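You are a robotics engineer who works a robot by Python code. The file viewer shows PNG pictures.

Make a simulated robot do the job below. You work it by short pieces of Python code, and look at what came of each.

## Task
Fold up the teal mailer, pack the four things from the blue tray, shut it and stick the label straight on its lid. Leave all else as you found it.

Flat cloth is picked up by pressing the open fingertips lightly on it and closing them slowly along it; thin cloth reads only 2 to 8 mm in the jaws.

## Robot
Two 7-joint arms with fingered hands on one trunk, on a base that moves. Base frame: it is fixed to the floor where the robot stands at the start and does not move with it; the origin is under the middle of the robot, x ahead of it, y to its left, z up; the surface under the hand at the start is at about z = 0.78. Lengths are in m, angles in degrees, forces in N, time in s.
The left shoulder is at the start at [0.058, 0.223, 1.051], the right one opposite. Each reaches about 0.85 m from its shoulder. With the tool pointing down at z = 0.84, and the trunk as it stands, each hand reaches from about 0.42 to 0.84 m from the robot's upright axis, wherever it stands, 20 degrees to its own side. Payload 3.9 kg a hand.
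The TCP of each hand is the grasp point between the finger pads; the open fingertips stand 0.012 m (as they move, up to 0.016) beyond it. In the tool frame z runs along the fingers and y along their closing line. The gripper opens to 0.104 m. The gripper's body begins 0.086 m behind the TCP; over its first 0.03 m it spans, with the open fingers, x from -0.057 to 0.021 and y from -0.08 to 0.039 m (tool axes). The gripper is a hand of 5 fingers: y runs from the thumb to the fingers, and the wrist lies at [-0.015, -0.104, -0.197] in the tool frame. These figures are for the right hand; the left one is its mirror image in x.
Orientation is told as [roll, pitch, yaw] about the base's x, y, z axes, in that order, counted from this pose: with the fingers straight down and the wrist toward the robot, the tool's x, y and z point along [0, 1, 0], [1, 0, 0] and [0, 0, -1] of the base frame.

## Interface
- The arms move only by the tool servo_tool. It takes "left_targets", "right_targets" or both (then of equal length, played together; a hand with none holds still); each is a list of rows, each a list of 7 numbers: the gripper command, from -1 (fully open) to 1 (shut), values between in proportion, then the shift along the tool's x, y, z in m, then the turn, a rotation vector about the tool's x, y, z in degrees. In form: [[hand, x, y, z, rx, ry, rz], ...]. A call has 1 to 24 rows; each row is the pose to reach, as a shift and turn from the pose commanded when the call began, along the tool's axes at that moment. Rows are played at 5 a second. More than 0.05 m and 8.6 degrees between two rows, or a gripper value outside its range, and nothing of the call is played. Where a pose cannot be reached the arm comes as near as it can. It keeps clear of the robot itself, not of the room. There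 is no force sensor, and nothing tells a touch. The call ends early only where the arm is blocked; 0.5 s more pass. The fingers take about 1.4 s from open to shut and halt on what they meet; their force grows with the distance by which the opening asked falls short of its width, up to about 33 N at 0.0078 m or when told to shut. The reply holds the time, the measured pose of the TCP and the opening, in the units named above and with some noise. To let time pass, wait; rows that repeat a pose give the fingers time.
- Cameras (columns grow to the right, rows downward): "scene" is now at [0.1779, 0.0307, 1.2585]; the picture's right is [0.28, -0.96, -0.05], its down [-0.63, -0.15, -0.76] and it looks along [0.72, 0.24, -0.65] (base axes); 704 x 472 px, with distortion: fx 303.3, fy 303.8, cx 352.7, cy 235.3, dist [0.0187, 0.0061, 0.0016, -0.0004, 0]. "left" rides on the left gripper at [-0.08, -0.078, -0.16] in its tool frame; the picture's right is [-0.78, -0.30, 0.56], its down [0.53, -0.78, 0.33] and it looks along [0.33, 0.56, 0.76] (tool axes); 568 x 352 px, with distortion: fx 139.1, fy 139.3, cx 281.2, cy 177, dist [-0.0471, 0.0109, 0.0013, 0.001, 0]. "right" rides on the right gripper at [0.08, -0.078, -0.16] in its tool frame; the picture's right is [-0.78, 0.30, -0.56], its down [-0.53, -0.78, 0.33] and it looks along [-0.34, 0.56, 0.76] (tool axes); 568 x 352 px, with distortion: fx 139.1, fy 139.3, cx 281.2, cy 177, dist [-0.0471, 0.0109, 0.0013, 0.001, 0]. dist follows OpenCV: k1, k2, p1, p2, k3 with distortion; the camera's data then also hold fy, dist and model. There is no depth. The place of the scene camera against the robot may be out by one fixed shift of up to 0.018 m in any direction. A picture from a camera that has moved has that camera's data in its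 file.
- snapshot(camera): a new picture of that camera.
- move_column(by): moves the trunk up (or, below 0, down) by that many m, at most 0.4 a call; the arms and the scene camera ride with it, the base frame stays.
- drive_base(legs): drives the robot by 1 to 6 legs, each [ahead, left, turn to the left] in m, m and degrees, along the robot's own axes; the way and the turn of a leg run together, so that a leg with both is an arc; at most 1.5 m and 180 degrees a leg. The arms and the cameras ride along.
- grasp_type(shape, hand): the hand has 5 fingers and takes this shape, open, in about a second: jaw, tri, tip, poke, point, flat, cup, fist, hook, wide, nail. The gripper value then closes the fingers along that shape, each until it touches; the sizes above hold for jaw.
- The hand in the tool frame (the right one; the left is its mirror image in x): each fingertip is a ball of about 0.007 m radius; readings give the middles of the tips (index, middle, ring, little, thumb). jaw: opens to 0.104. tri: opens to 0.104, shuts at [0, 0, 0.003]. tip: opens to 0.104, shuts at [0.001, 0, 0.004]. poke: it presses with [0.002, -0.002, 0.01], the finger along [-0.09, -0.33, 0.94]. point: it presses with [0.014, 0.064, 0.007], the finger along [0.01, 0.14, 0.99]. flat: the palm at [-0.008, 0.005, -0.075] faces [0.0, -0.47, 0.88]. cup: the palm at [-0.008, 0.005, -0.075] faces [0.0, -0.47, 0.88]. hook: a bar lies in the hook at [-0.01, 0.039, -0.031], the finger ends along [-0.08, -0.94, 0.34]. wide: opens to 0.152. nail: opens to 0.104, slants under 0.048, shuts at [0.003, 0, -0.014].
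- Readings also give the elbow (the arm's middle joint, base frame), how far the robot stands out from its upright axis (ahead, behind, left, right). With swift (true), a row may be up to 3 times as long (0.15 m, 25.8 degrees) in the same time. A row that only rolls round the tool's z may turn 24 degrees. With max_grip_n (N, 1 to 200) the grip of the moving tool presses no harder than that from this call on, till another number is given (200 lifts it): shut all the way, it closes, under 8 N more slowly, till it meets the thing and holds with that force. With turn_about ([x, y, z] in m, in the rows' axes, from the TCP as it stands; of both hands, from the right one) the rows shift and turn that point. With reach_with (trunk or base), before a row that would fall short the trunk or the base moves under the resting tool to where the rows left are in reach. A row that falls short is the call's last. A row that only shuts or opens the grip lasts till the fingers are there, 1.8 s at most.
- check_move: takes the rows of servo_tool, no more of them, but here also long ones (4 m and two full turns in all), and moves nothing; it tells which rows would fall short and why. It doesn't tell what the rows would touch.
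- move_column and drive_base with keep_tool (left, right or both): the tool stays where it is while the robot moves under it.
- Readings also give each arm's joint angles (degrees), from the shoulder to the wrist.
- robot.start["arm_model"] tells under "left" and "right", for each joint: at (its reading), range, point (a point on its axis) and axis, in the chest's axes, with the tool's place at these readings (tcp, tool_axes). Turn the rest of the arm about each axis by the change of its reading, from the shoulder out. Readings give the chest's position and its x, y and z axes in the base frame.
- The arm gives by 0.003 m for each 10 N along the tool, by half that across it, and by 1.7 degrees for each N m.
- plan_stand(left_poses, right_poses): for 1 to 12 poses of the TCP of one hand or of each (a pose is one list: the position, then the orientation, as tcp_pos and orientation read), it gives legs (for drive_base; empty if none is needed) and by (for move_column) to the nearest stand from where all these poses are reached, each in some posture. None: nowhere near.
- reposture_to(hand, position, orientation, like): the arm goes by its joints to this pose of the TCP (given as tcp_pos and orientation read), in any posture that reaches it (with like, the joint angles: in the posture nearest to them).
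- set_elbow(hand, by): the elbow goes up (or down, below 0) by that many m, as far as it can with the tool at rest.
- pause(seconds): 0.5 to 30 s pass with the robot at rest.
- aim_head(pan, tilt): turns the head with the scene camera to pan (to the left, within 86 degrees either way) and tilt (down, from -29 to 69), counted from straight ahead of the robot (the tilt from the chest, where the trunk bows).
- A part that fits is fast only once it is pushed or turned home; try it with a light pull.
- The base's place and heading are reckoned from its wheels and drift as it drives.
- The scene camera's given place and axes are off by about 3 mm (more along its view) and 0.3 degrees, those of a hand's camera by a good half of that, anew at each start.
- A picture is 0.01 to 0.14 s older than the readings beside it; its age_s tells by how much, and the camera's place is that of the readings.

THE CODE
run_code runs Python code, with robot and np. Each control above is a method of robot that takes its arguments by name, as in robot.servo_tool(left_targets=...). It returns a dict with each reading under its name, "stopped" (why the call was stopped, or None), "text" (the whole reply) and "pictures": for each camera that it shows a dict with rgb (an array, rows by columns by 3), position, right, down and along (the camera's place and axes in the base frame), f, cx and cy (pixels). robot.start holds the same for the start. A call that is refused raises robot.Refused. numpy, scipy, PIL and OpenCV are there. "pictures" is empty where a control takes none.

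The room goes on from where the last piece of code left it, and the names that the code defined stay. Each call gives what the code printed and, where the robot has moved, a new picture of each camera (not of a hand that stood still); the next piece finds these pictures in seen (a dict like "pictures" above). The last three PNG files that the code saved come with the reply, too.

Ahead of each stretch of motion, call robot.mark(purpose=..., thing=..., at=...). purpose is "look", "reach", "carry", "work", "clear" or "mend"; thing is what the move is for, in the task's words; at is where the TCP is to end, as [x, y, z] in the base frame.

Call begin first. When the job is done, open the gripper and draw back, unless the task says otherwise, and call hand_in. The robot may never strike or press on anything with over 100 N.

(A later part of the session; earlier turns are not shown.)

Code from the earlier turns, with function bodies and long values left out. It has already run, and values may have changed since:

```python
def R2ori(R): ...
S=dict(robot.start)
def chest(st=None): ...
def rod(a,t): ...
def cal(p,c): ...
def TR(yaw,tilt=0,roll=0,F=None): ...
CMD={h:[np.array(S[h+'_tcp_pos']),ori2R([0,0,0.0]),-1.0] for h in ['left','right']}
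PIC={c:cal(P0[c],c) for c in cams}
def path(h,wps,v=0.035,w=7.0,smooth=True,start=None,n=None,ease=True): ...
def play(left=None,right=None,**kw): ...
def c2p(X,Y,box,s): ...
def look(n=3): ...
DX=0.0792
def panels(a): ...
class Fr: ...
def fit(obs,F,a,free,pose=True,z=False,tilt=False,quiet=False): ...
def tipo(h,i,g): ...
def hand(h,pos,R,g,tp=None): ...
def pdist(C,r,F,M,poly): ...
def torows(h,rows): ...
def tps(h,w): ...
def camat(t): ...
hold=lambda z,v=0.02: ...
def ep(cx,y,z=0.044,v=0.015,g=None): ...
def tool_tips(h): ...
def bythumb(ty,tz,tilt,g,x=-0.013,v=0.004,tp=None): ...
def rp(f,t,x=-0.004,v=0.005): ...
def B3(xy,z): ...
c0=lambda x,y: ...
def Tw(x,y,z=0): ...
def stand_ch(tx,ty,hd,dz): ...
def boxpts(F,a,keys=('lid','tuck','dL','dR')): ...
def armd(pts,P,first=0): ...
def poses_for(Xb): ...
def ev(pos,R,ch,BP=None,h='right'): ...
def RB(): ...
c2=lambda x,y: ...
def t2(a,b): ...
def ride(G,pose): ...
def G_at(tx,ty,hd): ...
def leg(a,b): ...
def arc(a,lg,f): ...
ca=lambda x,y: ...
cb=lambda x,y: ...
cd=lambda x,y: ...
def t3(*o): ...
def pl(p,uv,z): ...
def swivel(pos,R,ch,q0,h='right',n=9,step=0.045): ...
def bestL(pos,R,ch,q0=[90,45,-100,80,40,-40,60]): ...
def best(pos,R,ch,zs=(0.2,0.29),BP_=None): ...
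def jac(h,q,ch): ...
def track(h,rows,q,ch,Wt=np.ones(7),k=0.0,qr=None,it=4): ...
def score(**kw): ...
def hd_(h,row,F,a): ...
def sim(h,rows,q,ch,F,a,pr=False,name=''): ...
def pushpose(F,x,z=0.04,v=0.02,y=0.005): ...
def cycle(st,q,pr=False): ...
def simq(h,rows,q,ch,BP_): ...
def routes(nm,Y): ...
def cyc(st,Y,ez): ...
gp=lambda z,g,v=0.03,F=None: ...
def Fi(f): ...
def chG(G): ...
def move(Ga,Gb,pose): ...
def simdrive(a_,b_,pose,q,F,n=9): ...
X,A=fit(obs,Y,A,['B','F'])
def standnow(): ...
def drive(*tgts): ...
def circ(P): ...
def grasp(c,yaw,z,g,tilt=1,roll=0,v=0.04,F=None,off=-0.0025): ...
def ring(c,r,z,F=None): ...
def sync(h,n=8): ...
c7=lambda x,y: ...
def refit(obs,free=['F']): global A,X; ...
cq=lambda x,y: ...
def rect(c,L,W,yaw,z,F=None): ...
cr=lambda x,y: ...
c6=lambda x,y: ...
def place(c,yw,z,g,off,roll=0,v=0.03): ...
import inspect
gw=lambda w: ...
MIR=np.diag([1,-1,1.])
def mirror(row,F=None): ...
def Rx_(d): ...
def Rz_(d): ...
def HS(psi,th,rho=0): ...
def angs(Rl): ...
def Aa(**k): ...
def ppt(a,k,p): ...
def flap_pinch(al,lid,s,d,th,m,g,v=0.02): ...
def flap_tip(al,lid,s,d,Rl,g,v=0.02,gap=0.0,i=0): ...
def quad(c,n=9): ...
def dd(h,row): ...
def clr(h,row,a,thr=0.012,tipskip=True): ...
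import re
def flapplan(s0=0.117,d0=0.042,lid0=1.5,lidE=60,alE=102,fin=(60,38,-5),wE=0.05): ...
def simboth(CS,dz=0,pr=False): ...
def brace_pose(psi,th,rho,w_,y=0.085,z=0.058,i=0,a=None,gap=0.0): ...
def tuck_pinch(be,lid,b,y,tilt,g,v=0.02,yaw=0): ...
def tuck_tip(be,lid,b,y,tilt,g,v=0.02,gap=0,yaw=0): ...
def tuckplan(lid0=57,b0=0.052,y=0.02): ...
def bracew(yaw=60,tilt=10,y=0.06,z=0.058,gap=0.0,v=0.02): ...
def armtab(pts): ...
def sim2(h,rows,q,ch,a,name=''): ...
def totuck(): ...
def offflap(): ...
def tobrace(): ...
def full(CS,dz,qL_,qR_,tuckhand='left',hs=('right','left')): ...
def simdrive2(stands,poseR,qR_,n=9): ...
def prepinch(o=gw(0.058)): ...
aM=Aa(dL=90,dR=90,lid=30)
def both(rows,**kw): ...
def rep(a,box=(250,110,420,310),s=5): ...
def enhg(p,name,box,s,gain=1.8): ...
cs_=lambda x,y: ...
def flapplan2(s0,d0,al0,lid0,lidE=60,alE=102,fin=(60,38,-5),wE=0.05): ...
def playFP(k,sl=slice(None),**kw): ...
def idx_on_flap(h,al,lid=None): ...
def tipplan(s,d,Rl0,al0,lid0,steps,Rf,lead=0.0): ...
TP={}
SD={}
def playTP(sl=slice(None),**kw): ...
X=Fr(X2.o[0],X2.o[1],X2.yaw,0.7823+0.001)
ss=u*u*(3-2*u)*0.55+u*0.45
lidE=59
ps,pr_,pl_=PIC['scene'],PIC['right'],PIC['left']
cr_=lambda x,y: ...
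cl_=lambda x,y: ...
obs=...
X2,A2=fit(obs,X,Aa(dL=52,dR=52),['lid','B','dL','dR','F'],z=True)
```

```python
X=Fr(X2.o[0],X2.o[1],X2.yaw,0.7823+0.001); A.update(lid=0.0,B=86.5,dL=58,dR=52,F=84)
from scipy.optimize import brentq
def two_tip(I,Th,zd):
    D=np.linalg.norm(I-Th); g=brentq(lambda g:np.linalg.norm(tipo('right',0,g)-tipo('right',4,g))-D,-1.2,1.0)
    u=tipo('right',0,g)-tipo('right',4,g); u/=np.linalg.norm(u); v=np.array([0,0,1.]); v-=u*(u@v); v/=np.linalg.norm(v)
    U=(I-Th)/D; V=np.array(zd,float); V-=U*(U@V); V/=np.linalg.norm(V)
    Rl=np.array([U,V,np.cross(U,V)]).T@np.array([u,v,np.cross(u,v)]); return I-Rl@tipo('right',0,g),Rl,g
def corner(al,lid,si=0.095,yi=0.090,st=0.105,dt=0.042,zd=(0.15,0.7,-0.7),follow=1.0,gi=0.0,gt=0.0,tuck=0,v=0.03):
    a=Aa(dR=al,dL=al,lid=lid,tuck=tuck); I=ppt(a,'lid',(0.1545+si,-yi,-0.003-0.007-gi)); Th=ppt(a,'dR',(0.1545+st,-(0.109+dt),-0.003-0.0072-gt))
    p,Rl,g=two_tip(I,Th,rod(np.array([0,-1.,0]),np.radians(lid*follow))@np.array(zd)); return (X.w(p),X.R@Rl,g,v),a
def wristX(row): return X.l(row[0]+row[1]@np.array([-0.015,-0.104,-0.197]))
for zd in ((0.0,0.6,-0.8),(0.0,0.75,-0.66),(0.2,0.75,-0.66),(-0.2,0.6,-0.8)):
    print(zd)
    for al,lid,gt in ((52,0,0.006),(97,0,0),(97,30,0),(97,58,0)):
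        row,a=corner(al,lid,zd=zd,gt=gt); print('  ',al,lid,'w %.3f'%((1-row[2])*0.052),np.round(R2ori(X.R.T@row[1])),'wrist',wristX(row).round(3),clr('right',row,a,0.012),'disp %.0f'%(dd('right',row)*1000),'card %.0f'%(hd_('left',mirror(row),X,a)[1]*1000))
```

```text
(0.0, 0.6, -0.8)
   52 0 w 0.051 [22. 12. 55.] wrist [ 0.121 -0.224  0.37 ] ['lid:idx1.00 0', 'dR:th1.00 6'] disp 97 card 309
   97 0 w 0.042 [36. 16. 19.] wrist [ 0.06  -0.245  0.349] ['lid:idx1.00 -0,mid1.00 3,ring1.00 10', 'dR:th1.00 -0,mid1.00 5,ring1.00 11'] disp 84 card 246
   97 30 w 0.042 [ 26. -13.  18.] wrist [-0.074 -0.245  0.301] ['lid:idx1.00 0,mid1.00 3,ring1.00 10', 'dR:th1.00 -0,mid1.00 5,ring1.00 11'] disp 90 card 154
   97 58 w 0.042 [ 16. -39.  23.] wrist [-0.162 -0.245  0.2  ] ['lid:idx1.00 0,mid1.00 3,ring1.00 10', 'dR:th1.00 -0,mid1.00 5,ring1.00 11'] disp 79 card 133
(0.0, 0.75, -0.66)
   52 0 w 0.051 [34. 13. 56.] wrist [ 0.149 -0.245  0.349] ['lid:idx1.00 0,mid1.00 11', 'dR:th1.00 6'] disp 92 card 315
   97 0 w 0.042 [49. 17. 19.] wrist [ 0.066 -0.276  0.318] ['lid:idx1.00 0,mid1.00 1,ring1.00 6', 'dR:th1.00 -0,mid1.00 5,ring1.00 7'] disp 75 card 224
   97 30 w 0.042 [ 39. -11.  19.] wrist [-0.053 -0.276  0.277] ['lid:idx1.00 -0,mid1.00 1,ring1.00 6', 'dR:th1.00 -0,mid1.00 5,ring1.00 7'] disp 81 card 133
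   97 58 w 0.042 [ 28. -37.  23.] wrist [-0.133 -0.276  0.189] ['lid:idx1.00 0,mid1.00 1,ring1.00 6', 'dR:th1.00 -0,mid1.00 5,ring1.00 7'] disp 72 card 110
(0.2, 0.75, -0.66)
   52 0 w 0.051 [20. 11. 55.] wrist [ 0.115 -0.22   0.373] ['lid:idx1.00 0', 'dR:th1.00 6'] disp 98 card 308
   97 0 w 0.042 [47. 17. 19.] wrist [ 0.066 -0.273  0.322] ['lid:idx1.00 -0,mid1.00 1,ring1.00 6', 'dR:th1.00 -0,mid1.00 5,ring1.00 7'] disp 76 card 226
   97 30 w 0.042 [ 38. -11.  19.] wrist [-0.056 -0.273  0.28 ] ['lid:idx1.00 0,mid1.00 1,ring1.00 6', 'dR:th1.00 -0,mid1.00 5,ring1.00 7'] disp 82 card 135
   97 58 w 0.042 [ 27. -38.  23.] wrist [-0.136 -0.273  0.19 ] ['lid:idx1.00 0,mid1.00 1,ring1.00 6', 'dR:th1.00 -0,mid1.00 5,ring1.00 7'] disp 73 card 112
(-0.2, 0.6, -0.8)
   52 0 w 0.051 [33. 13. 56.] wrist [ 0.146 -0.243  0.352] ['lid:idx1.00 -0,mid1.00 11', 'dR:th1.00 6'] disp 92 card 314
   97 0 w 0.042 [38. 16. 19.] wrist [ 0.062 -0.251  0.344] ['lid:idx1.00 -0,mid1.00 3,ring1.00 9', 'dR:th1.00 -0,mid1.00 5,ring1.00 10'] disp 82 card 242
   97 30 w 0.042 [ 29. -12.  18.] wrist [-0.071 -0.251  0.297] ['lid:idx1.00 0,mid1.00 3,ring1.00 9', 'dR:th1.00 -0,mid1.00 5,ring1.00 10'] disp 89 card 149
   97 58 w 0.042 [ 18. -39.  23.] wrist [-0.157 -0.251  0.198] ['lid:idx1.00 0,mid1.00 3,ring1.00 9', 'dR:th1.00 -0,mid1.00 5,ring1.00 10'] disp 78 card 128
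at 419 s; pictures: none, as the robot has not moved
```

```python
def Ry_(d): return rod(np.array([0,1.,0]),np.radians(d))
def TT(tilt,lean): return TR(0,tilt,0)@Ry_(lean)
print(TT(0,25)[:,2])
def tuck_pinch2(be,lid,b,y,tilt,lean,g,v=0.02):
    a=Aa(lid=lid,tuck=be); Rl=TT(tilt,lean); p=ppt(a,'tuck',(0.3085+b,y,-0.0015))-Rl@np.array([0,0,0.003])
    return (X.w(p),X.R@Rl,g,v),a
def tuck_tip2(be,lid,b,y,tilt,lean,g,v=0.02,gap=0,a0=None):
    a=dict(a0 or A); a.update(lid=lid,tuck=be); Rl=TT(tilt,lean); p=ppt(a,'tuck',(0.3085+b,y,-0.003-0.0068-gap))-Rl@tipo('right',0,g)
    return (X.w(p),X.R@Rl,g,v),a
def creaseplan(lid0=0.0,b0=0.050,y=0.05,lean=22,beE=118):
    ph=lid0+A['B']-90; Q1=[];Q2=[]
    for be in (0,6,13,21,29,37,45,53,61,69,77,84):
        tilt=ph+be+np.interp(be,[0,60,84],[5,3,-1]); Q1.append(tuck_pinch2(be,lid0,b0,y,tilt,lean,1.0))
    row,a=Q1[-1]; M=panels(a)['tuck'][0]; q=(X.l(row[0]+row[1]@tipo('right',0,gw(0.002)))-M[:3,3])@M[:3,:3]; b=q[0]-0.3085; yy=q[1]; mis=ph+be-tilt
    for be,w_ in ((89,0.010),(96,0.022),(104,0.034),(112,0.042),(beE,0.045)):
        m2=ph+be-tilt; b-=0.007*np.radians(m2-mis); mis=m2; Q2.append(tuck_tip2(be,lid0,b,yy,tilt,lean,gw(w_)))
    return Q1,Q2
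C1,C2=creaseplan()
def support(zd=(0.35,0.8,-0.5),si=0.075,gi=0.0,v=0.02): return corner(52,A['lid'],si=si,yi=0.090,st=si-0.012,dt=0.045,zd=zd,gt=0.010,gi=gi,v=v)
for zd in ((0.35,0.8,-0.5),(0.5,0.8,-0.6),(0.5,0.6,-0.7)):
    sp,a=support(zd); print(zd,'w %.3f'%((1-sp[2])*0.052),np.round(R2ori(X.R.T@sp[1])),'wrist',wristX(sp).round(3),clr('right',sp,A,0.012),'disp %.0f'%(dd('right',sp)*1000))
    CR,rR,LR_=hand('right',*sp[:3]); ds=[]
    for r,a in C1+C2:
        CL,rL,LL_=hand('left',*mirror(r)[:3]); ds.append((np.linalg.norm(CR[:,None]-CL[None],axis=2)-rR[:,None]-rL[None]).min())
    print('   hand-hand',(np.array(ds)*100).round())
for r,a in C1+C2: 
    rr=mirror((r[0],r[1],min(r[2],gw(0.004)))); print(a['tuck'],X.l(rr[0]).round(3),clr('left',rr,a,0.008))
```

```text
[ 0.          0.42261826 -0.90630779]
(0.35, 0.8, -0.5) w 0.056 [ 7. -8. 57.] wrist [ 0.045 -0.254  0.322] ['lid:idx0.11 -9,palm 4,mid0.06 7', 'tuck:idx0.06 -8,palm 6,mid0.11 9', 'dR:idx0.11 -4,mid0.17 8,palm 9,th1.00 10'] disp 67
   hand-hand [5. 5. 5. 5. 5. 5. 5. 5. 5. 5. 5. 5. 5. 5. 5. 5. 5.]
(0.5, 0.8, -0.6) w 0.056 [-4. -9. 57.] wrist [ 0.01  -0.236  0.325] ['lid:idx0.50 -9,mid0.11 -8,palm 6,ring0.11 10', 'tuck:mid0.11 -6,idx0.11 5,palm 7', 'dR:mid0.17 -2,th0.28 -1,idx0.22 7,palm 10,ring0.17 12'] disp 67
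   hand-hand [5. 5. 5. 5. 5. 4. 4. 4. 4. 4. 4. 4. 4. 4. 4. 4. 4.]
(0.5, 0.6, -0.7) w 0.056 [-10. -10.  57.] wrist [-0.008 -0.225  0.323] ['lid:mid0.22 -9,idx0.61 -9,ring0.11 2,palm 8', 'tuck:mid0.11 -6,ring0.11 5,palm 8', 'dR:th0.28 -8,mid0.22 -2,ring0.17 4,palm 10'] disp 67
   hand-hand [5. 5. 5. 5. 4. 4. 4. 4. 4. 3. 3. 3. 3. 3. 3. 3. 3.]
0 [ 0.096 -0.049  0.28 ] ['tuck:idx1.00 0,th1.00 1,mid1.00 2,ring1.00 2,lit1.00 3']
6 [ 0.091 -0.049  0.28 ] ['tuck:idx1.00 0,th1.00 1,mid1.00 2,ring1.00 2,lit1.00 3']
13 [ 0.085 -0.049  0.28 ] ['tuck:idx1.00 0,th1.00 1,mid1.00 2,ring1.00 2,lit1.00 3']
21 [ 0.077 -0.049  0.278] ['tuck:idx1.00 0,th1.00 1,mid1.00 2,ring1.00 2,lit1.00 3']
29 [ 0.071 -0.049  0.275] ['tuck:idx1.00 0,th1.00 1,mid1.00 2,ring1.00 2,lit1.00 3']
37 [ 0.064 -0.049  0.272] ['tuck:idx1.00 0,th1.00 1,mid1.00 2,ring1.00 2,lit1.00 3']
45 [ 0.058 -0.049  0.267] ['tuck:idx1.00 0,th1.00 1,mid1.00 2,ring1.00 2,lit1.00 3']
53 [ 0.053 -0.049  0.262] ['tuck:idx1.00 0,th1.00 1,mid1.00 2,ring1.00 2,lit1.00 3']
61 [ 0.049 -0.049  0.256] ['tuck:idx1.00 0,th1.00 1,mid1.00 2,ring1.00 2,lit1.00 3']
69 [ 0.045 -0.049  0.25 ] ['tuck:idx1.00 0,th1.00 1,mid1.00 2,ring1.00 2,lit1.00 3']
77 [ 0.043 -0.049  0.243] ['tuck:idx1.00 0,th1.00 1,mid1.00 1,ring1.00 2,lit1.00 3']
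84 [ 0.041 -0.049  0.237] ['tuck:idx1.00 1,th1.00 1,ring1.00 1,mid1.00 1,lit1.00 3']
89 [ 0.04  -0.049  0.229] ['tuck:idx1.00 -0,ring1.00 -0,mid1.00 0,lit1.00 2,th1.00 8']
96 [ 0.039 -0.049  0.217] ['tuck:ring1.00 -1,mid1.00 -1,idx1.00 -0,lit1.00 1']
104 [ 0.038 -0.049  0.204] ['tuck:ring1.00 -3,mid1.00 -2,idx1.00 -0,lit1.00 1']
112 [ 0.039 -0.049  0.193] ['tuck:ring1.00 -4,mid1.00 -3,idx1.00 -0,lit1.00 0']
118 [ 0.04  -0.049  0.187] ['tuck:ring1.00 -5,mid1.00 -4,idx1.00 -0,lit1.00 -0']
at 419 s; pictures: none, as the robot has not moved
```

```python
def idxpose(yaw,tilt,roll,w_,si,yi=0.090,lid=None,gi=0.0,v=0.02,a=None):
    a=dict(a or A); a['lid']=A['lid'] if lid is None else lid; Rl=TR(yaw,tilt,roll); g=gw(w_)
    p=ppt(a,'lid',(0.1545+si,-yi,-0.010-gi))-Rl@tipo('right',0,g); return (X.w(p),X.R@Rl,g,v)
def mclr(h,row,a,keys,skip=()):
    C,r_,L=hand(h,*row[:3]); keep=np.array([l not in skip for l in L]); return min(pdist(C[keep],r_[keep],X,M,poly)[0].min() for k,(M,poly) in panels(a).items() if k in keys)
IT=('idx1.00','idx0.94','idx0.89','idx0.83','mid1.00','mid0.94','mid0.89')
shR=jac('right',np.array(S['right_joint angles'],float),chest())[2][1]; shL=jac('left',np.array(S['left_joint angles'],float),chest())[2][1]; print(X.l(shR),X.l(shL))
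HL=[hand('left',*mirror(r)[:3]) for r,a in (C1+C2)[::4]]
res=[]
for yw_ in (15,25,35,45):
  for tl in (0,15,30):
    for rl in (45,60,75):
      for w_ in (0.06,0.08,0.1):
        row=idxpose(yw_,tl,rl,w_,0.08); m=mclr('right',row,A,('lid','tuck','dR','oR','sR','B'),IT)
        if m<0.004: continue
        CR,rR,_=hand('right',*row[:3]); hh_=min((np.linalg.norm(CR[:,None]-CL[None],axis=2)-rR[:,None]-rL[None]).min() for CL,rL,_ in HL)
        res.append((round(m*1000,1),yw_,tl,rl,w_,round(np.linalg.norm(X.w(wristX(row))-shR),3),round(hh_,3),round(dd('right',row),3),tps('right',row)[4].round(3).tolist()))
res.sort(reverse=True)
for r_ in res[:30]: print(r_)
```

```text
[-0.54789123 -0.2680037   0.37288198] [-0.55407854  0.17805071  0.37304087]
(np.float64(10.9), 45, 15, 75, 0.1, np.float64(0.713), np.float64(0.058), np.float64(0.033), [0.022, -0.169, 0.118])
(np.float64(10.9), 45, 0, 75, 0.1, np.float64(0.702), np.float64(0.058), np.float64(0.046), [0.018, -0.173, 0.148])
(np.float64(10.1), 45, 0, 60, 0.1, np.float64(0.679), np.float64(0.058), np.float64(0.059), [0.019, -0.174, 0.149])
(np.float64(9.8), 45, 30, 75, 0.1, np.float64(0.733), np.float64(0.058), np.float64(0.007), [0.031, -0.16, 0.091])
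(np.float64(9.5), 35, 0, 75, 0.1, np.float64(0.66), np.float64(0.058), np.float64(0.043), [0.005, -0.158, 0.148])
(np.float64(8.1), 35, 15, 75, 0.1, np.float64(0.671), np.float64(0.058), np.float64(0.034), [0.009, -0.155, 0.118])
(np.float64(8.0), 45, 15, 60, 0.1, np.float64(0.68), np.float64(0.058), np.float64(0.047), [0.023, -0.17, 0.119])
(np.float64(7.8), 35, 0, 60, 0.1, np.float64(0.637), np.float64(0.058), np.float64(0.056), [0.005, -0.159, 0.149])
(np.float64(7.3), 45, 0, 45, 0.1, np.float64(0.65), np.float64(0.058), np.float64(0.067), [0.02, -0.175, 0.15])
(np.float64(7.0), 45, 30, 60, 0.08, np.float64(0.695), np.float64(0.058), np.float64(0.037), [0.044, -0.149, 0.102])
(np.float64(6.9), 45, 30, 75, 0.08, np.float64(0.736), np.float64(0.058), np.float64(0.012), [0.043, -0.148, 0.101])
(np.float64(6.8), 35, 30, 75, 0.1, np.float64(0.692), np.float64(0.058), np.float64(0.003), [0.02, -0.148, 0.091])
(np.float64(6.5), 25, 0, 75, 0.1, np.float64(0.617), np.float64(0.058), np.float64(0.042), [-0.006, -0.141, 0.148])
(np.float64(6.4), 35, 30, 75, 0.08, np.float64(0.697), np.float64(0.058), np.float64(0.004), [0.034, -0.138, 0.101])
(np.float64(6.1), 45, 30, 60, 0.1, np.float64(0.692), np.float64(0.058), np.float64(0.025), [0.031, -0.161, 0.092])
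(np.float64(5.7), 45, 15, 45, 0.08, np.float64(0.647), np.float64(0.058), np.float64(0.056), [0.037, -0.158, 0.125])
(np.float64(5.6), 45, 15, 60, 0.08, np.float64(0.685), np.float64(0.058), np.float64(0.055), [0.036, -0.157, 0.124])
(np.float64(5.5), 45, 15, 75, 0.08, np.float64(0.718), np.float64(0.058), np.float64(0.037), [0.035, -0.156, 0.123])
(np.float64(5.5), 35, 0, 45, 0.1, np.float64(0.612), np.float64(0.058), np.float64(0.065), [0.006, -0.16, 0.15])
(np.float64(5.5), 25, 15, 75, 0.08, np.float64(0.636), np.float64(0.058), np.float64(0.032), [0.017, -0.13, 0.123])
(np.float64(5.4), 35, 15, 60, 0.1, np.float64(0.637), np.float64(0.058), np.float64(0.054), [0.01, -0.156, 0.119])
(np.float64(5.4), 15, 0, 75, 0.08, np.float64(0.585), np.float64(0.058), np.float64(0.043), [0.006, -0.117, 0.148])
(np.float64(5.2), 25, 0, 60, 0.1, np.float64(0.596), np.float64(0.058), np.float64(0.055), [-0.005, -0.142, 0.149])
(np.float64(5.1), 25, 30, 75, 0.08, np.float64(0.657), np.float64(0.058), np.float64(-0.004), [0.026, -0.126, 0.101])
(np.float64(4.9), 25, 15, 75, 0.1, np.float64(0.629), np.float64(0.058), np.float64(0.034), [-0.001, -0.139, 0.118])
(np.float64(4.6), 35, 30, 60, 0.08, np.float64(0.654), np.float64(0.058), np.float64(0.036), [0.034, -0.139, 0.102])
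(np.float64(4.5), 45, 15, 45, 0.1, np.float64(0.641), np.float64(0.058), np.float64(0.048), [0.023, -0.171, 0.12])
(np.float64(4.5), 35, 15, 75, 0.08, np.float64(0.677), np.float64(0.058), np.float64(0.036), [0.025, -0.144, 0.123])
(np.float64(4.5), 15, 0, 60, 0.08, np.float64(0.565), np.float64(0.058), np.float64(0.055), [0.007, -0.118, 0.149])
(np.float64(4.4), 25, 0, 60, 0.08, np.float64(0.604), np.float64(0.058), np.float64(0.055), [0.013, -0.134, 0.149])
at 419 s; pictures: none, as the robot has not moved
```

```python
def idxHS(psi,th,rho,w_,si,yi=0.094,gi=0.0,v=0.02):
    Rl=HS(psi,th,rho); g=gw(w_); p=ppt(A,'lid',(0.1545+si,-yi,-0.010-gi))-Rl@tipo('right',0,g); return (X.w(p),X.R@Rl,g,v)
for psi,th,rho,w_ in ((75,25,0,0.1),(85,25,0,0.1),(90,30,0,0.1),(90,30,-10,0.1),(95,25,0,0.09)):
    row=idxHS(psi,th,rho,w_,0.09); print(psi,th,rho,'reach %.3f'%np.linalg.norm(X.w(wristX(row))-shR),clr('right',row,A,0.02),'disp %.0f'%(dd('right',row)*1000),tps('right',row)[4].round(3))
print()
def cgrip(al,lid,yaw,tilt,roll,w_,st=0.108,dt=0.050,gt=0.0,tuck=58,v=0.02):
    a=Aa(dR=al,dL=al,lid=lid,tuck=tuck); Rl=TR(yaw,tilt,roll); g=gw(w_)
    p=ppt(a,'dR',(0.1545+st,-(0.109+dt),-0.003-0.0072-gt))-Rl@tipo('right',4,g); return (X.w(p),X.R@Rl,g,v),a
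def idx_on_lid(row,a,i=0):
    M=panels(a)['lid'][0]; q=(X.l(row[0]+row[1]@tipo('right',i,row[2]))-M[:3,3])@M[:3,:3]; return np.array([q[0]-0.1545,-q[1],-q[2]-0.010])
def cfit(al,lid,yaw,tilt,roll,gap=0.0,**k):
    w_=brentq(lambda w_:min(idx_on_lid(*cgrip(al,lid,yaw,tilt,roll,w_,**k),i)[2] for i in (0,1))-gap,0.01,0.13); return cgrip(al,lid,yaw,tilt,roll,w_,**k)
for yaw,tilt,roll in ((15,10,45),(18,10,55),(15,15,55),(20,15,45)):
    row,a=cfit(99,0,yaw,tilt,roll); print(yaw,tilt,roll,'w %.3f'%((1-row[2])*0.052),'idx',idx_on_lid(row,a).round(3),'mid',idx_on_lid(row,a,1).round(3),'reach R %.3f L %.3f'%(np.linalg.norm(X.w(wristX(row))-shR),np.linalg.norm(X.w(MIR@wristX(row))-shL)),clr('right',row,a,0.012))
```

```text
75 25 0 reach 0.465 ['lid:idx0.78 -5,mid0.89 -3,ring1.00 -1,lit1.00 17', 'dR:idx0.78 -6,mid0.89 -3,ring1.00 -1,palm 1,lit1.00 9'] disp 62 [-0.014 -0.068  0.158]
85 25 0 reach 0.491 ['lid:idx0.78 -3,mid0.89 -0,ring1.00 2,lit1.00 18', 'dR:idx0.78 -3,mid0.89 0,ring1.00 2,palm 11,lit1.00 14'] disp 61 [-0.017 -0.087  0.158]
90 30 0 reach 0.502 ['lid:idx0.78 -2,mid0.94 1,ring1.00 4', 'dR:idx0.78 -1,mid0.89 2,ring1.00 4,palm 16,lit1.00 19'] disp 63 [-0.017 -0.098  0.159]
90 30 -10 reach 0.515 ['lid:idx0.78 -2,mid0.94 4,ring1.00 9', 'dR:idx0.78 -2,mid0.89 4,ring1.00 9,palm 18'] disp 63 [-0.014 -0.108  0.141]
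95 25 0 reach 0.528 ['lid:idx1.00 -0,mid1.00 2,ring1.00 4', 'dR:idx0.78 2,mid0.89 4,ring1.00 5,lit1.00 19,th0.22 20'] disp 60 [-0.006 -0.107  0.158]

15 10 45 w 0.051 idx [0.127 0.089 0.   ] mid [0.115 0.099 0.006] reach R 0.543 L 0.558 ['lid:idx1.00 0,mid1.00 6', 'tuck:idx0.61 6', 'dR:th1.00 -0,idx0.67 6,mid1.00 10']
18 10 55 w 0.052 idx [0.128 0.086 0.   ] mid [0.114 0.094 0.007] reach R 0.568 L 0.586 ['lid:idx1.00 0,mid1.00 7', 'tuck:idx0.61 9', 'dR:th1.00 -0,idx0.67 8']
15 15 55 w 0.053 idx [0.133 0.089 0.   ] mid [0.12  0.097 0.007] reach R 0.553 L 0.572 ['lid:idx1.00 0,mid1.00 7', 'tuck:idx0.72 6', 'dR:th1.00 -0,idx0.72 6,mid0.94 12']
20 15 45 w 0.055 idx [0.133 0.083 0.   ] mid [0.122 0.092 0.008] reach R 0.552 L 0.568 ['lid:idx1.00 0,mid1.00 8', 'tuck:idx0.67 4', 'dR:th1.00 -0,idx0.67 10']
at 419 s; pictures: none, as the robot has not moved
```

```python
def mintip(be,lid,b,y,tilt,lean,g,a0=None,gap=0.0):
    row,a=tuck_tip2(be,lid,b,y,tilt,lean,g,a0=a0); M=panels(a)['tuck'][0]; n=M[:3,:3]@np.array([0,0,-1.])
    dz=min(-(((X.l(row[0]+row[1]@tipo('right',i,g))-M[:3,3])@M[:3,:3])[2])-0.0098 for i in range(4))
    return (row[0]+X.R@n*(gap-dz),)+row[1:],a
def creaseplan(lid0=0.0,b0=0.050,y=0.055,lean=20,beE=118):
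    ph=lid0+A['B']-90; Q1=[];Q2=[]
    for be in (0,6,13,21,29,37,45,53,61,69,77,84):
        tilt=ph+be+np.interp(be,[0,60,84],[5,3,-1]); Q1.append(tuck_pinch2(be,lid0,b0,y,tilt,lean,1.0))
    row,a=Q1[-1]; M=panels(a)['tuck'][0]; q=(X.l(row[0]+row[1]@tipo('right',0,gw(0.002)))-M[:3,3])@M[:3,:3]; b=q[0]-0.3085; yy=q[1]; mis=ph+be-tilt
    for be,w_,ln in ((89,0.010,19),(96,0.022,16),(104,0.034,13),(112,0.042,10),(beE,0.045,8)):
        m2=ph+be-tilt; b-=0.007*np.radians(m2-mis); mis=m2; Q2.append(mintip(be,lid0,b,yy,tilt,ln,gw(w_)))
    return Q1,Q2
C1,C2=creaseplan()
def sup(gi=0.0,v=0.02): return idxpose(12,0,58,0.1,0.09,yi=0.094,gi=gi,v=v)
def sh(row,d,g=None,v=None): return (row[0]+X.R@np.array(d,float),row[1],row[2] if g is None else g,v or row[3])
def to_support():
    s_=sup(); return [sh(s_,(-0.075,-0.085,0.005),gw(0.07),0.04)[:1]+(X.R@HS(78,36,-5),gw(0.07),0.04),sh(s_,(0.012,-0.07,0.004),None,0.035),sh(s_,(0.008,-0.015,0),None,0.025),sup(0.003,0.012)]
def to_crease():
    r0=C1[0][0]; o=gw(0.05); up=-(X.R.T@r0[1])[:,2]
    return [(X.w((-0.02,-0.045,0.27)),X.R@TR(-5,12,32),o,0.04),sh(r0,0.052*up+np.array([-0.02,0,0]),o,0.04),sh(r0,0.04*up,o,0.03),sh(r0,(0,0,0),o,0.02)]
def cg_pre(al):
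    wE=(1-cfit(99,0,15,8,48,st=0.11,dt=0.044)[0][2])*0.052
    return [cgrip(al,0,15,8,48,wE,st=0.11,dt=0.047,gt=0.012)]+[cgrip(a_,0,15,8,48,wE,st=0.11,dt=d_) for a_,d_ in zip(np.linspace(al,99,6),np.linspace(0.047,0.044,6))]
def cg_swing(lidE=60,n=12,fol=0.65):
    u=np.linspace(0,1,n+1)[1:]; ss=u*u*(3-2*u)*0.55+u*0.45; out=[]
    for k in ss:
        lid=lidE*k; Rl=rod(np.array([0,-1.,0]),np.radians(fol*lid))@TR(15,8,48); o=R2ori(Rl); out.append(cfit(99,lid,o[2],-o[1],o[0],st=0.11,dt=0.044))
    return out
SW=cg_swing()
for r,a in SW[::2]+SW[-1:]: print(round(a['lid']),'w %.3f'%((1-r[2])*0.052),idx_on_lid(r,a).round(3),tps('right',r)[4].round(3),clr('right',r,a,0.012))
def from_crease():
    r=C2[-1][0]; return [sh(r,(-0.004,0,0.03),None,0.02),sh(r,(-0.035,0,0.062),None,0.03),sh(r,(-0.075,-0.04,0.075),None,0.04)]
def to_corner(al):
    p=cg_pre(al)[0][0]; return [(X.w((-0.03,-0.12,0.25)),X.R@TR(5,35,35),gw(0.05),0.04),sh(p,(-0.015,-0.04,0.025),None,0.04),p]
aT=Aa(tuck=58)
for dz in (0,0.07):
    ch=chest(); ch=(ch[0]+np.array([0,0,dz]),ch[1]); print('dz',dz)
    st=(CMD['right'][0]+np.array([0,0,dz]),)+tuple(CMD['right'][1:]); q=np.array(S['right_joint angles'],float)
    rr=path('right',to_support(),start=st); q=sim2('right',rr,q,ch,A,'support'); print([round(mclr('right',r,A,('lid','dR','tuck','sR'))*1000) for r in rr])
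    q=sim2('right',path('right',[sh(sup(),(0.008,-0.06,0.01)),cg_pre(52)[0][0]],start=sup())+[r for r,a in cg_pre(52)[1:]+SW],q,ch,aM,'corner+swing')
    st=(CMD['left'][0]+np.array([0,0,dz]),)+tuple(CMD['left'][1:]); q=np.array(S['left_joint angles'],float)
    rr=path('left',[mirror(w) for w in to_crease()],start=st); q=sim2('left',rr,q,ch,A,'to crease'); print([round(mclr('left',r,A,('lid','dL','tuck','sL'))*1000) for r in rr])
    q=sim2('left',[mirror(r) for r,a in C1+C2],q,ch,aT,'crease')
    rr=path('left',[mirror(w) for w in from_crease()+to_corner(58)],start=mirror(C2[-1][0])); q=sim2('left',rr,q,ch,aT,'to corner'); print([round(mclr('left',r,aT,('lid','dL','tuck','sL'))*1000) for r in rr])
    q=sim2('left',[mirror(r) for r,a in cg_pre(58)[1:]+SW],q,ch,aM,'corner+swing')
```

```text
3 w 0.044 [0.124 0.092 0.   ] [ 0.04  -0.111  0.184] ['lid:idx1.00 0,mid1.00 6', 'tuck:idx0.67 11', 'dR:th1.00 -0,idx0.72 8,mid1.00 9']
12 w 0.043 [0.121 0.092 0.   ] [ 0.023 -0.111  0.176] ['lid:idx1.00 0,mid1.00 5,ring1.00 11', 'dR:th1.00 -0,mid1.00 8,idx0.72 9']
24 w 0.042 [ 0.117  0.092 -0.   ] [ 0.004 -0.111  0.162] ['lid:idx1.00 -0,mid1.00 4,ring1.00 10', 'dR:th1.00 -0,mid1.00 7,idx0.89 10,ring1.00 11']
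36 w 0.042 [0.113 0.092 0.   ] [-0.014 -0.111  0.142] ['lid:idx1.00 0,mid1.00 3,ring1.00 8', 'dR:th1.00 -0,mid1.00 6,ring1.00 9,idx0.89 10']
48 w 0.042 [ 0.109  0.092 -0.   ] [-0.025 -0.111  0.121] ['lid:idx1.00 -0,mid1.00 2,ring1.00 7', 'dR:th1.00 -0,mid1.00 5,ring1.00 8,idx0.94 10']
57 w 0.042 [ 0.106  0.092 -0.   ] [-0.031 -0.111  0.103] ['lid:idx1.00 -0,mid1.00 1,ring1.00 5', 'dR:th1.00 -0,mid1.00 4,ring1.00 7,idx0.94 10']
60 w 0.042 [0.105 0.092 0.   ] [-0.033 -0.111  0.097] ['lid:idx1.00 0,mid1.00 1,ring1.00 5', 'dR:th1.00 -0,mid1.00 4,ring1.00 6,idx0.94 10']
dz 0
r support        11 rows e0 margin 26 arm-card 63 arm-table 16 arm-lid 12 hand-card 54 hand-disp 6 dq 21 [ 59  31 -49  68 100 -47  19] elbow [ 0.01 -0.43  0.22]
[39, 30, 38, 35, 30, 40, 42, 22, 8, 5, 3]
r corner+swing   26 rows e0 margin 51 arm-card 68 arm-table 13 arm-lid 14 hand-card 55 hand-disp 6 dq 10 [ 30  34 -36  93 104 -18 -38] elbow [-0.09 -0.45  0.13]
l to crease      12 rows e0 margin 24 arm-card 15 arm-table 15 arm-lid 14 hand-card 20 hand-disp 24 dq 14 [ 81   3 -44  59  41 -78  44] elbow [0.1  0.17 0.32]
[46, 43, 43, 61, 65, 39, 17, 11, 21, 22, 23, 23]
l crease         17 rows e0 margin 26 arm-card 19 arm-table 9 arm-lid 13 hand-card 35 hand-disp 15 dq 26 [  28    3  -42   84 -102  -36  111] elbow [-0.07  0.17  0.08]
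l to corner      21 rows e0 margin 21 arm-card 7 arm-table 9 arm-lid 16 hand-card 9 hand-disp 15 dq 26 [ 73  34 -58  47 119 -56 -10] elbow [0.05 0.33 0.29]
[18, 4, 4, 31, 59, 56, 50, 44, 38, 33, 33, 35, 39, 28, 28, 29, 29, 39, 26, 16, 12]
l corner+swing   18 rows e0 margin 38 arm-card 8 arm-table 15 arm-lid 14 hand-card 10 hand-disp 28 dq 8 [ 29  40 -31  88 126 -28 -56] elbow [-0.09  0.37  0.15]
dz 0.07
r support        11 rows e0 margin 27 arm-card 63 arm-table 22 arm-lid 12 hand-card 53 hand-disp 6 dq 29 [ 57  30 -57  61 112 -41   5] elbow [ 0.01 -0.43  0.28]
[43, 32, 39, 35, 30, 40, 42, 22, 8, 5, 3]
r corner+swing   26 rows e0 margin 47 arm-card 68 arm-table 16 arm-lid 14 hand-card 55 hand-disp 6 dq 10 [ 24  25 -29  82 116 -25 -61] elbow [-0.11 -0.41  0.17]
l to crease      12 rows e0 margin 25 arm-card 18 arm-table 21 arm-lid 14 hand-card 21 hand-disp 24 dq 13 [ 73   5 -46  61  38 -72  45] elbow [0.09 0.18 0.35]
[52, 54, 58, 69, 65, 39, 17, 11, 21, 22, 23, 23]
l crease         17 rows e0 margin 25 arm-card 21 arm-table 13 arm-lid 13 hand-card 35 hand-disp 15 dq 33 [  27    2  -44   71 -116  -43  129] elbow [-0.08  0.16  0.15]
l to corner      21 rows e21 margin 2 arm-card 13 arm-table 13 arm-lid 16 hand-card 9 hand-disp 15 dq 51 [  94   25 -144   39   36   50  128] elbow [0.08 0.3  0.43]
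[18, 4, 4, 31, 59, 56, 50, 44, 38, 33, 33, 35, 39, 28, 28, 29, 29, 39, 26, 16, 12]
l corner+swing   18 rows e0 margin 3 arm-card 9 arm-table 16 arm-lid 14 hand-card 10 hand-disp 28 dq 9 [ 63  48 -98  77  49  34  45] elbow [-0.02  0.4   0.33]
at 419 s; pictures: none, as the robot has not moved
```

```python
def to_crease():
    r0=C1[0][0]; o=gw(0.05); up=-(X.R.T@r0[1])[:,2]
    return [(X.w((-0.02,-0.045,0.275)),X.R@TR(-5,12,32),o,0.04),sh(r0,0.06*up+np.array([-0.025,0,0]),o,0.04),sh(r0,0.042*up+np.array([-0.002,0,0]),o,0.03),sh(r0,(0,0,0),o,0.02)]
rl=path('left',[mirror(w) for w in to_crease()],n=14); rr=path('right',to_support(),n=14)
print([round(mclr('left',r,A,('lid','dL','tuck','sL'))*1000) for r in rl]); print([round(mclr('right',r,A,('lid','dR','tuck','sR'))*1000) for r in rr])
ds=[]
for a_,b_ in zip(rl,rr):
    CL,rL,_=hand('left',*a_); CR,rR,_=hand('right',*b_); ds.append(round((np.linalg.norm(CR[:,None]-CL[None],axis=2)-rR[:,None]-rL[None]).min()*100))
print(ds)
t=robot.check_move(left_targets=torows('left',rl),right_targets=torows('right',rr))['text']; print(t[:120])
if t.startswith('every'):
    robot.mark(purpose='reach',thing='tuck flap of the mailer (left hand) and back of its lid (right hand)',at=[float(v) for v in rl[-1][0]])
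    r=play(left=rl,right=rr); rep(A,box=(250,90,440,310)); print(S['left_joint angles'],S['right_joint angles'])
```

```text
[46, 43, 42, 53, 73, 59, 38, 21, 17, 22, 23, 21, 22, 23]
[41, 32, 31, 42, 36, 29, 35, 43, 42, 26, 12, 7, 4, 3]
[16, 18, 20, 23, 24, 23, 22, 21, 19, 18, 15, 13, 11, 10]
every row is in reach
left fingertips at the last pose, as now bent (base frame): [[0.898, -0.017, 1.063], [0.9, -0.001,
Traceback (most recent call last):
  File "code276", line 7, in rep
    look(3)
    ~~~~^^^
  File "code17", line 3, in look
    for c in cams: avg(c,n)
                   ~~~^^^^^
  File "code12", line 8, in avg
    PIC[c]=cal(p,c); return rs
           ~~~^^^^^
  File "code6", line 5, in cal
    if c=='scene': return adj(p,dp,CR(p).T@dr)
                                   ~~^^^
TypeError: 'numpy.ndarray' object is not callable
at 423 s; pictures: scene, right, left
```

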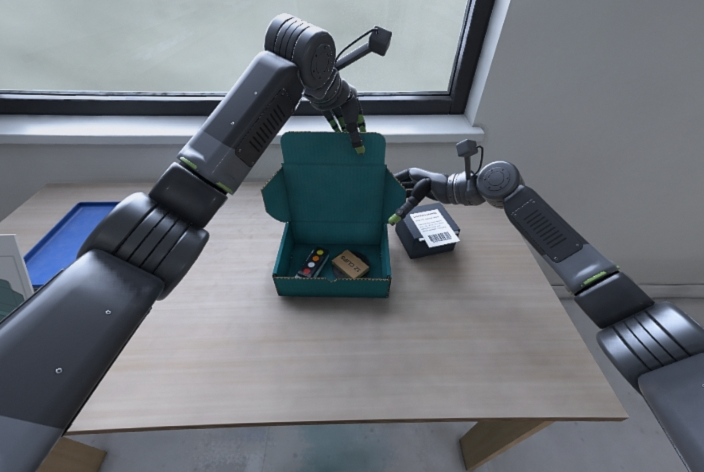

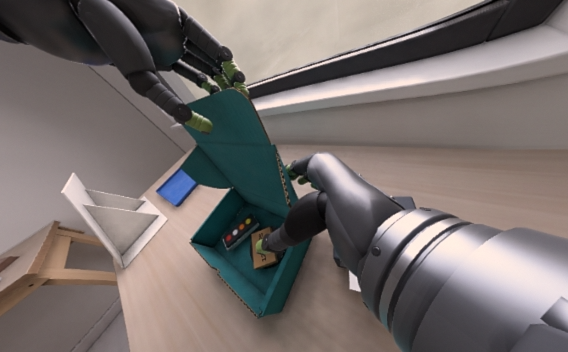

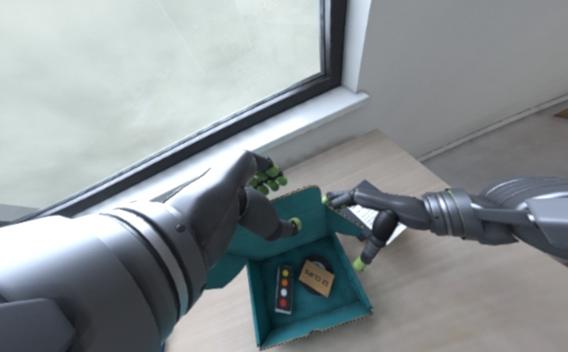

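```python
import linecache
src={}
for i in range(1,280):
    L_=linecache.getlines('code%d'%i)
    for j,l in enumerate(L_):
        m_=re.match(r'def (\w+)\(',l) or re.match(r'(\w+)=lambda',l)
        if m_: src[m_.group(1)]=(i,l.rstrip())
bad=[k for k in src if not callable(globals().get(k))]
print([(k,src[k]) for k in bad])
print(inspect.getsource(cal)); print(dp,dr)
```

```text
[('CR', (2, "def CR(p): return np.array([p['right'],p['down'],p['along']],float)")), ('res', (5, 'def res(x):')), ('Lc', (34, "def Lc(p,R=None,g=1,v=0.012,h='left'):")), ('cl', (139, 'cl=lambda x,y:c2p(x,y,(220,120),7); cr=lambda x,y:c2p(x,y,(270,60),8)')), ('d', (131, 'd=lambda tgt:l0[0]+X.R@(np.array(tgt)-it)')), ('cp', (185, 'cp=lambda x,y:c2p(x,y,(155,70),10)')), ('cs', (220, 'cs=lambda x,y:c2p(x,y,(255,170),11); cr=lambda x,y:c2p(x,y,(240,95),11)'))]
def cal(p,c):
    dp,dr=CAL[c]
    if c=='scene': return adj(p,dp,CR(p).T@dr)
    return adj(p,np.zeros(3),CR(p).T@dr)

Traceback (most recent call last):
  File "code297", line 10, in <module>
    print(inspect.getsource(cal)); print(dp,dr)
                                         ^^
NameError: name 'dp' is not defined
at 423 s; pictures: none, as the robot has not moved
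```

```python
def CR(p): return np.array([p['right'],p['down'],p['along']],float)
defs={}
for i in range(1,300):
    for l in linecache.getlines('code%d'%i):
        m_=re.match(r'def (\w+)\(',l)
        if m_: defs.setdefault(m_.group(1),[]).append(i)
print({k:v for k,v in defs.items() if v[-1]>=255 and v[0]<255})
rep(A,box=(250,90,440,310)); print(S['left_joint angles'],S['right_joint angles'])
```

```text
{'CR': [2, 298], 'ppt': [18, 258], 'corner': [153, 291], 'rep': [155, 276], 'full': [213, 266, 267]}
left w 0.0506 err [-0.7 -0.3  0.5] [[0.128, -0.062, 0.28], [0.128, -0.045, 0.274], [0.064, -0.057, 0.277]]
right w 0.0955 err [2.3 2.6 1. ] [[0.102, -0.091, 0.162], [0.105, -0.099, 0.148], [-0.009, -0.119, 0.16]]
[80.5, 3.2, -43.0, 60.5, 40.3, -79.4, 44.6] [57.6, 29.3, -44.7, 68.8, 96.2, -49.9, 19.8]
at 423 s; pictures: s.png, a.png, b.png
```

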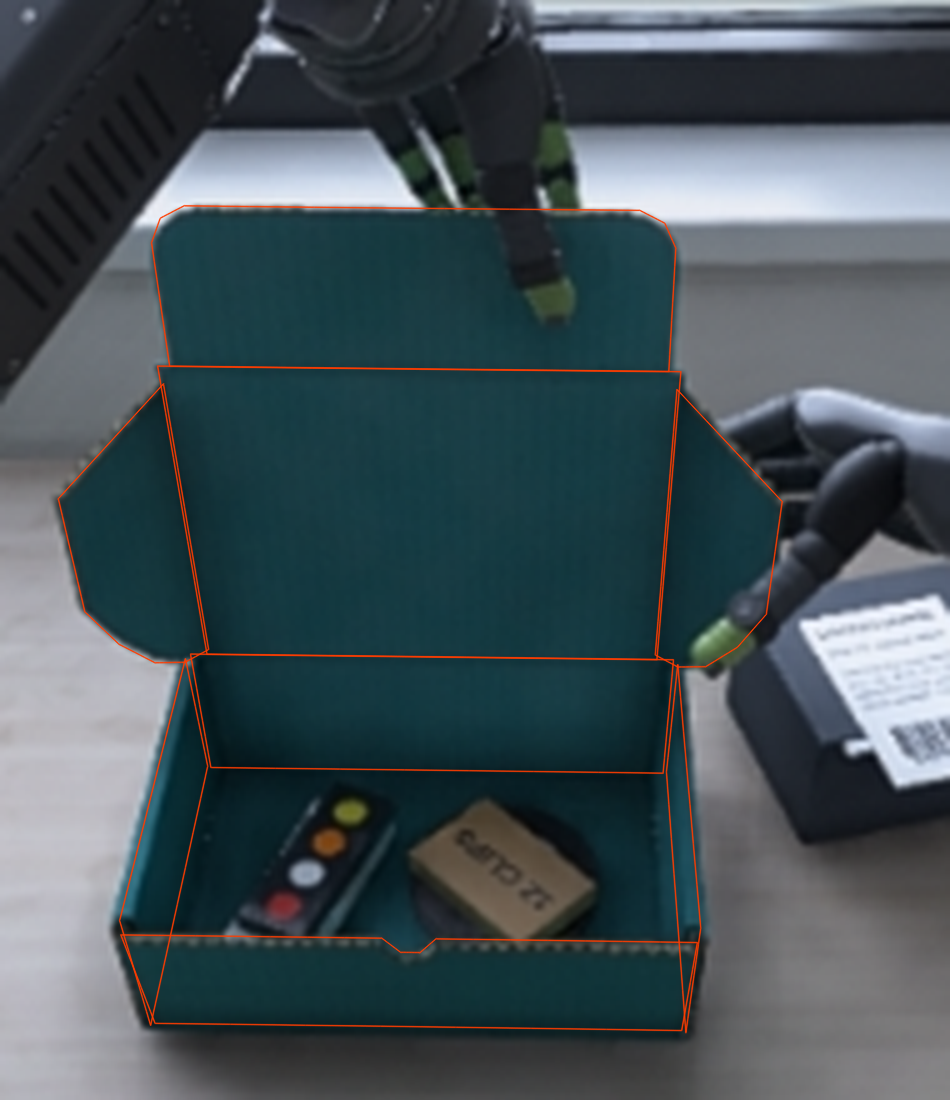

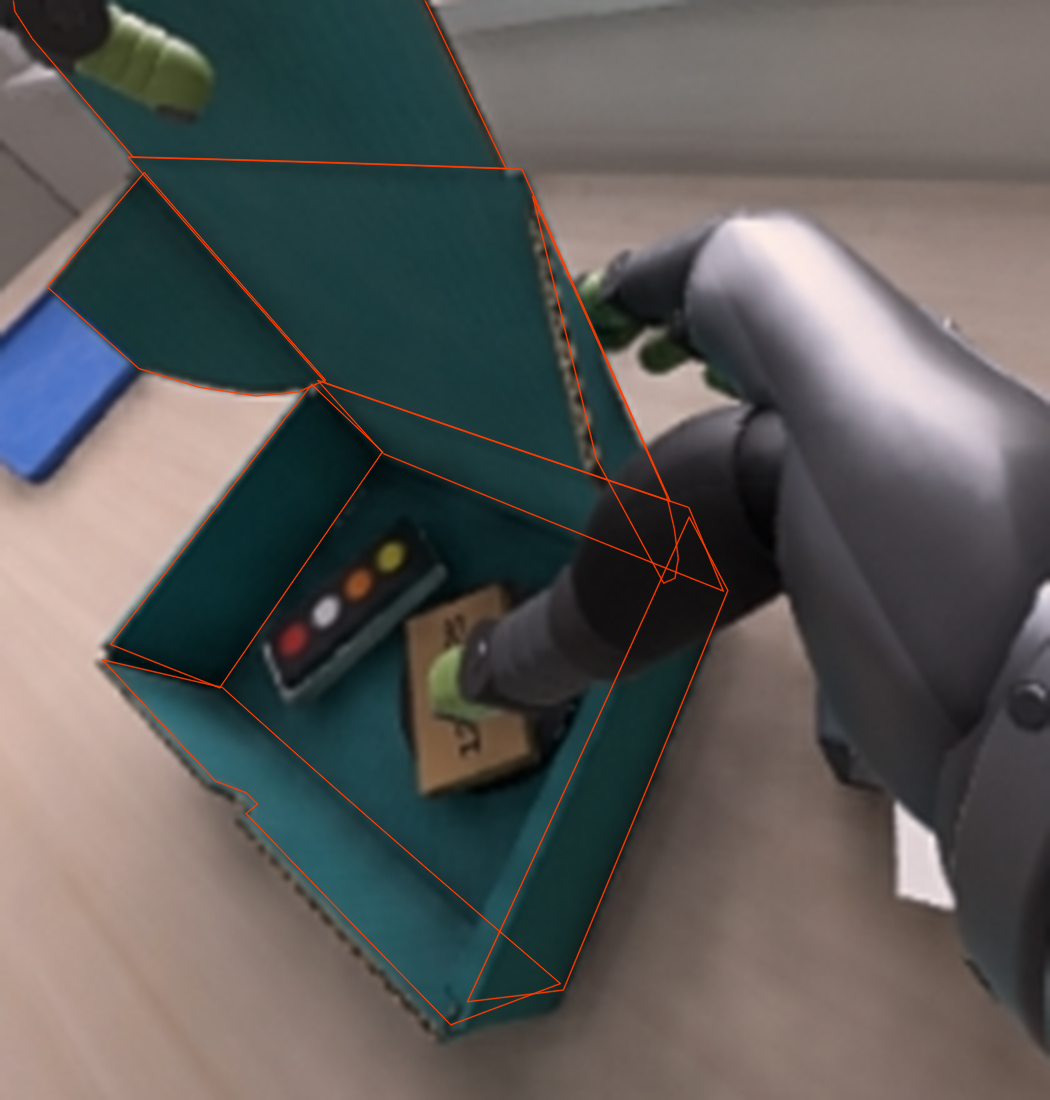

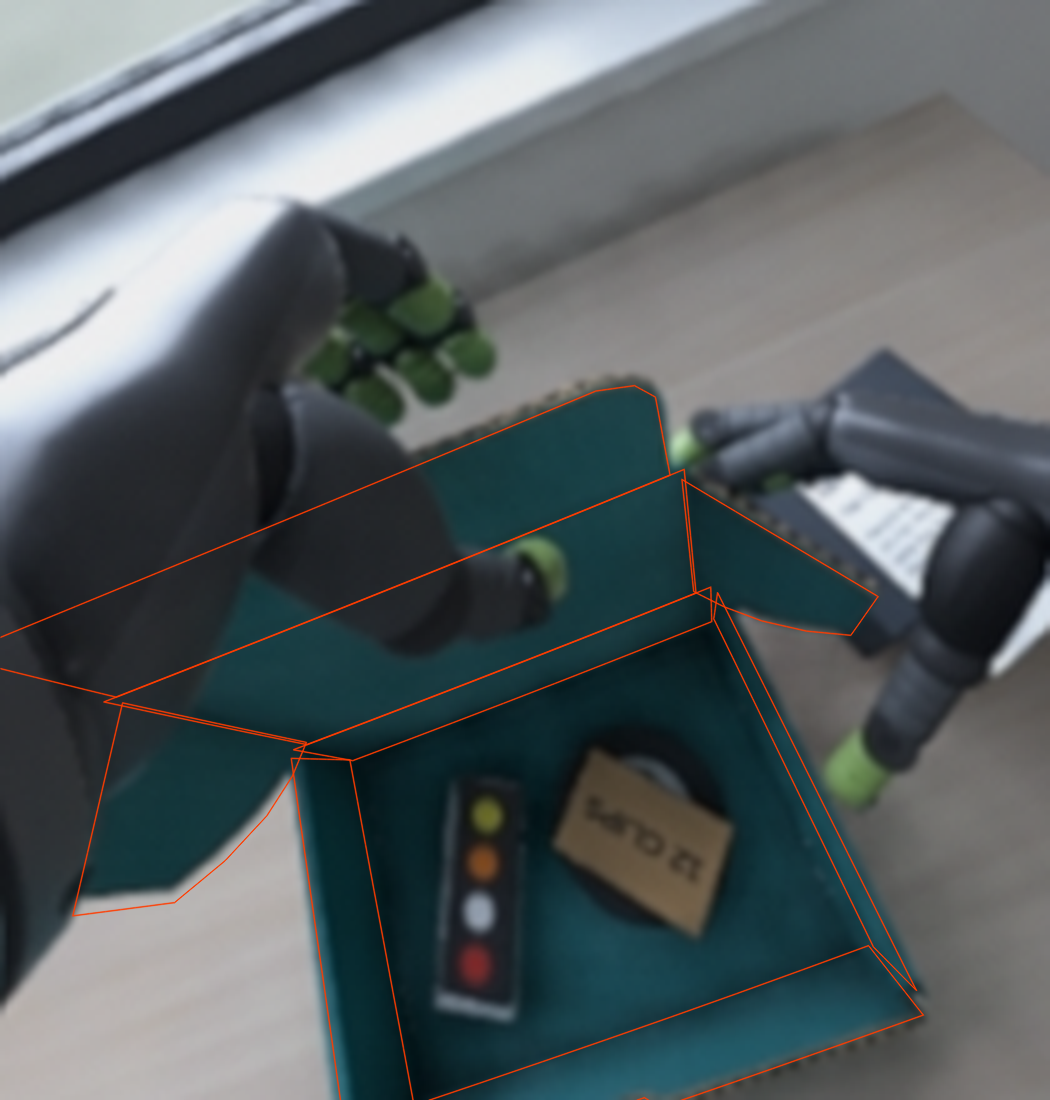

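```python
robot.mark(purpose='work',thing='tuck flap of the mailer: crease it',at=[float(v) for v in mirror(C2[-1][0])[0]])
r0=mirror(C1[0][0]); supR=sh(sup(0.0),(-0.0005,0,0))
r=play(left=[(r0[0],r0[1],gw(w_)) for w_ in (0.036,0.022,0.008)]+[(r0[0],r0[1],1.0)],right=[sh(sup(0.0015),(0,0,0))[:3],supR[:3]],max_grip_n=18)
print(S['left_width'])
r=play(left=[mirror(r)[:3] for r,a in C1[1:8]]); print(C1[7][1]['tuck'])
rep(C1[7][1],box=(250,90,440,310)); print(S['left_joint angles'])
```

```text
0.0054
53
left w 0.0044 err [-3.6  1.4 10.9] [[0.057, -0.059, 0.28], [0.059, -0.044, 0.276], [0.048, -0.054, 0.271]]
right w 0.0941 err [-0.3  3.6  1.6] [[0.096, -0.09, 0.165], [0.099, -0.098, 0.149], [-0.013, -0.118, 0.16]]
[51.7, 17.1, -51.2, 101.5, -16.1, -48.8, 68.4]
at 428 s; pictures: scene, right, left, s.png, a.png, b.png
```

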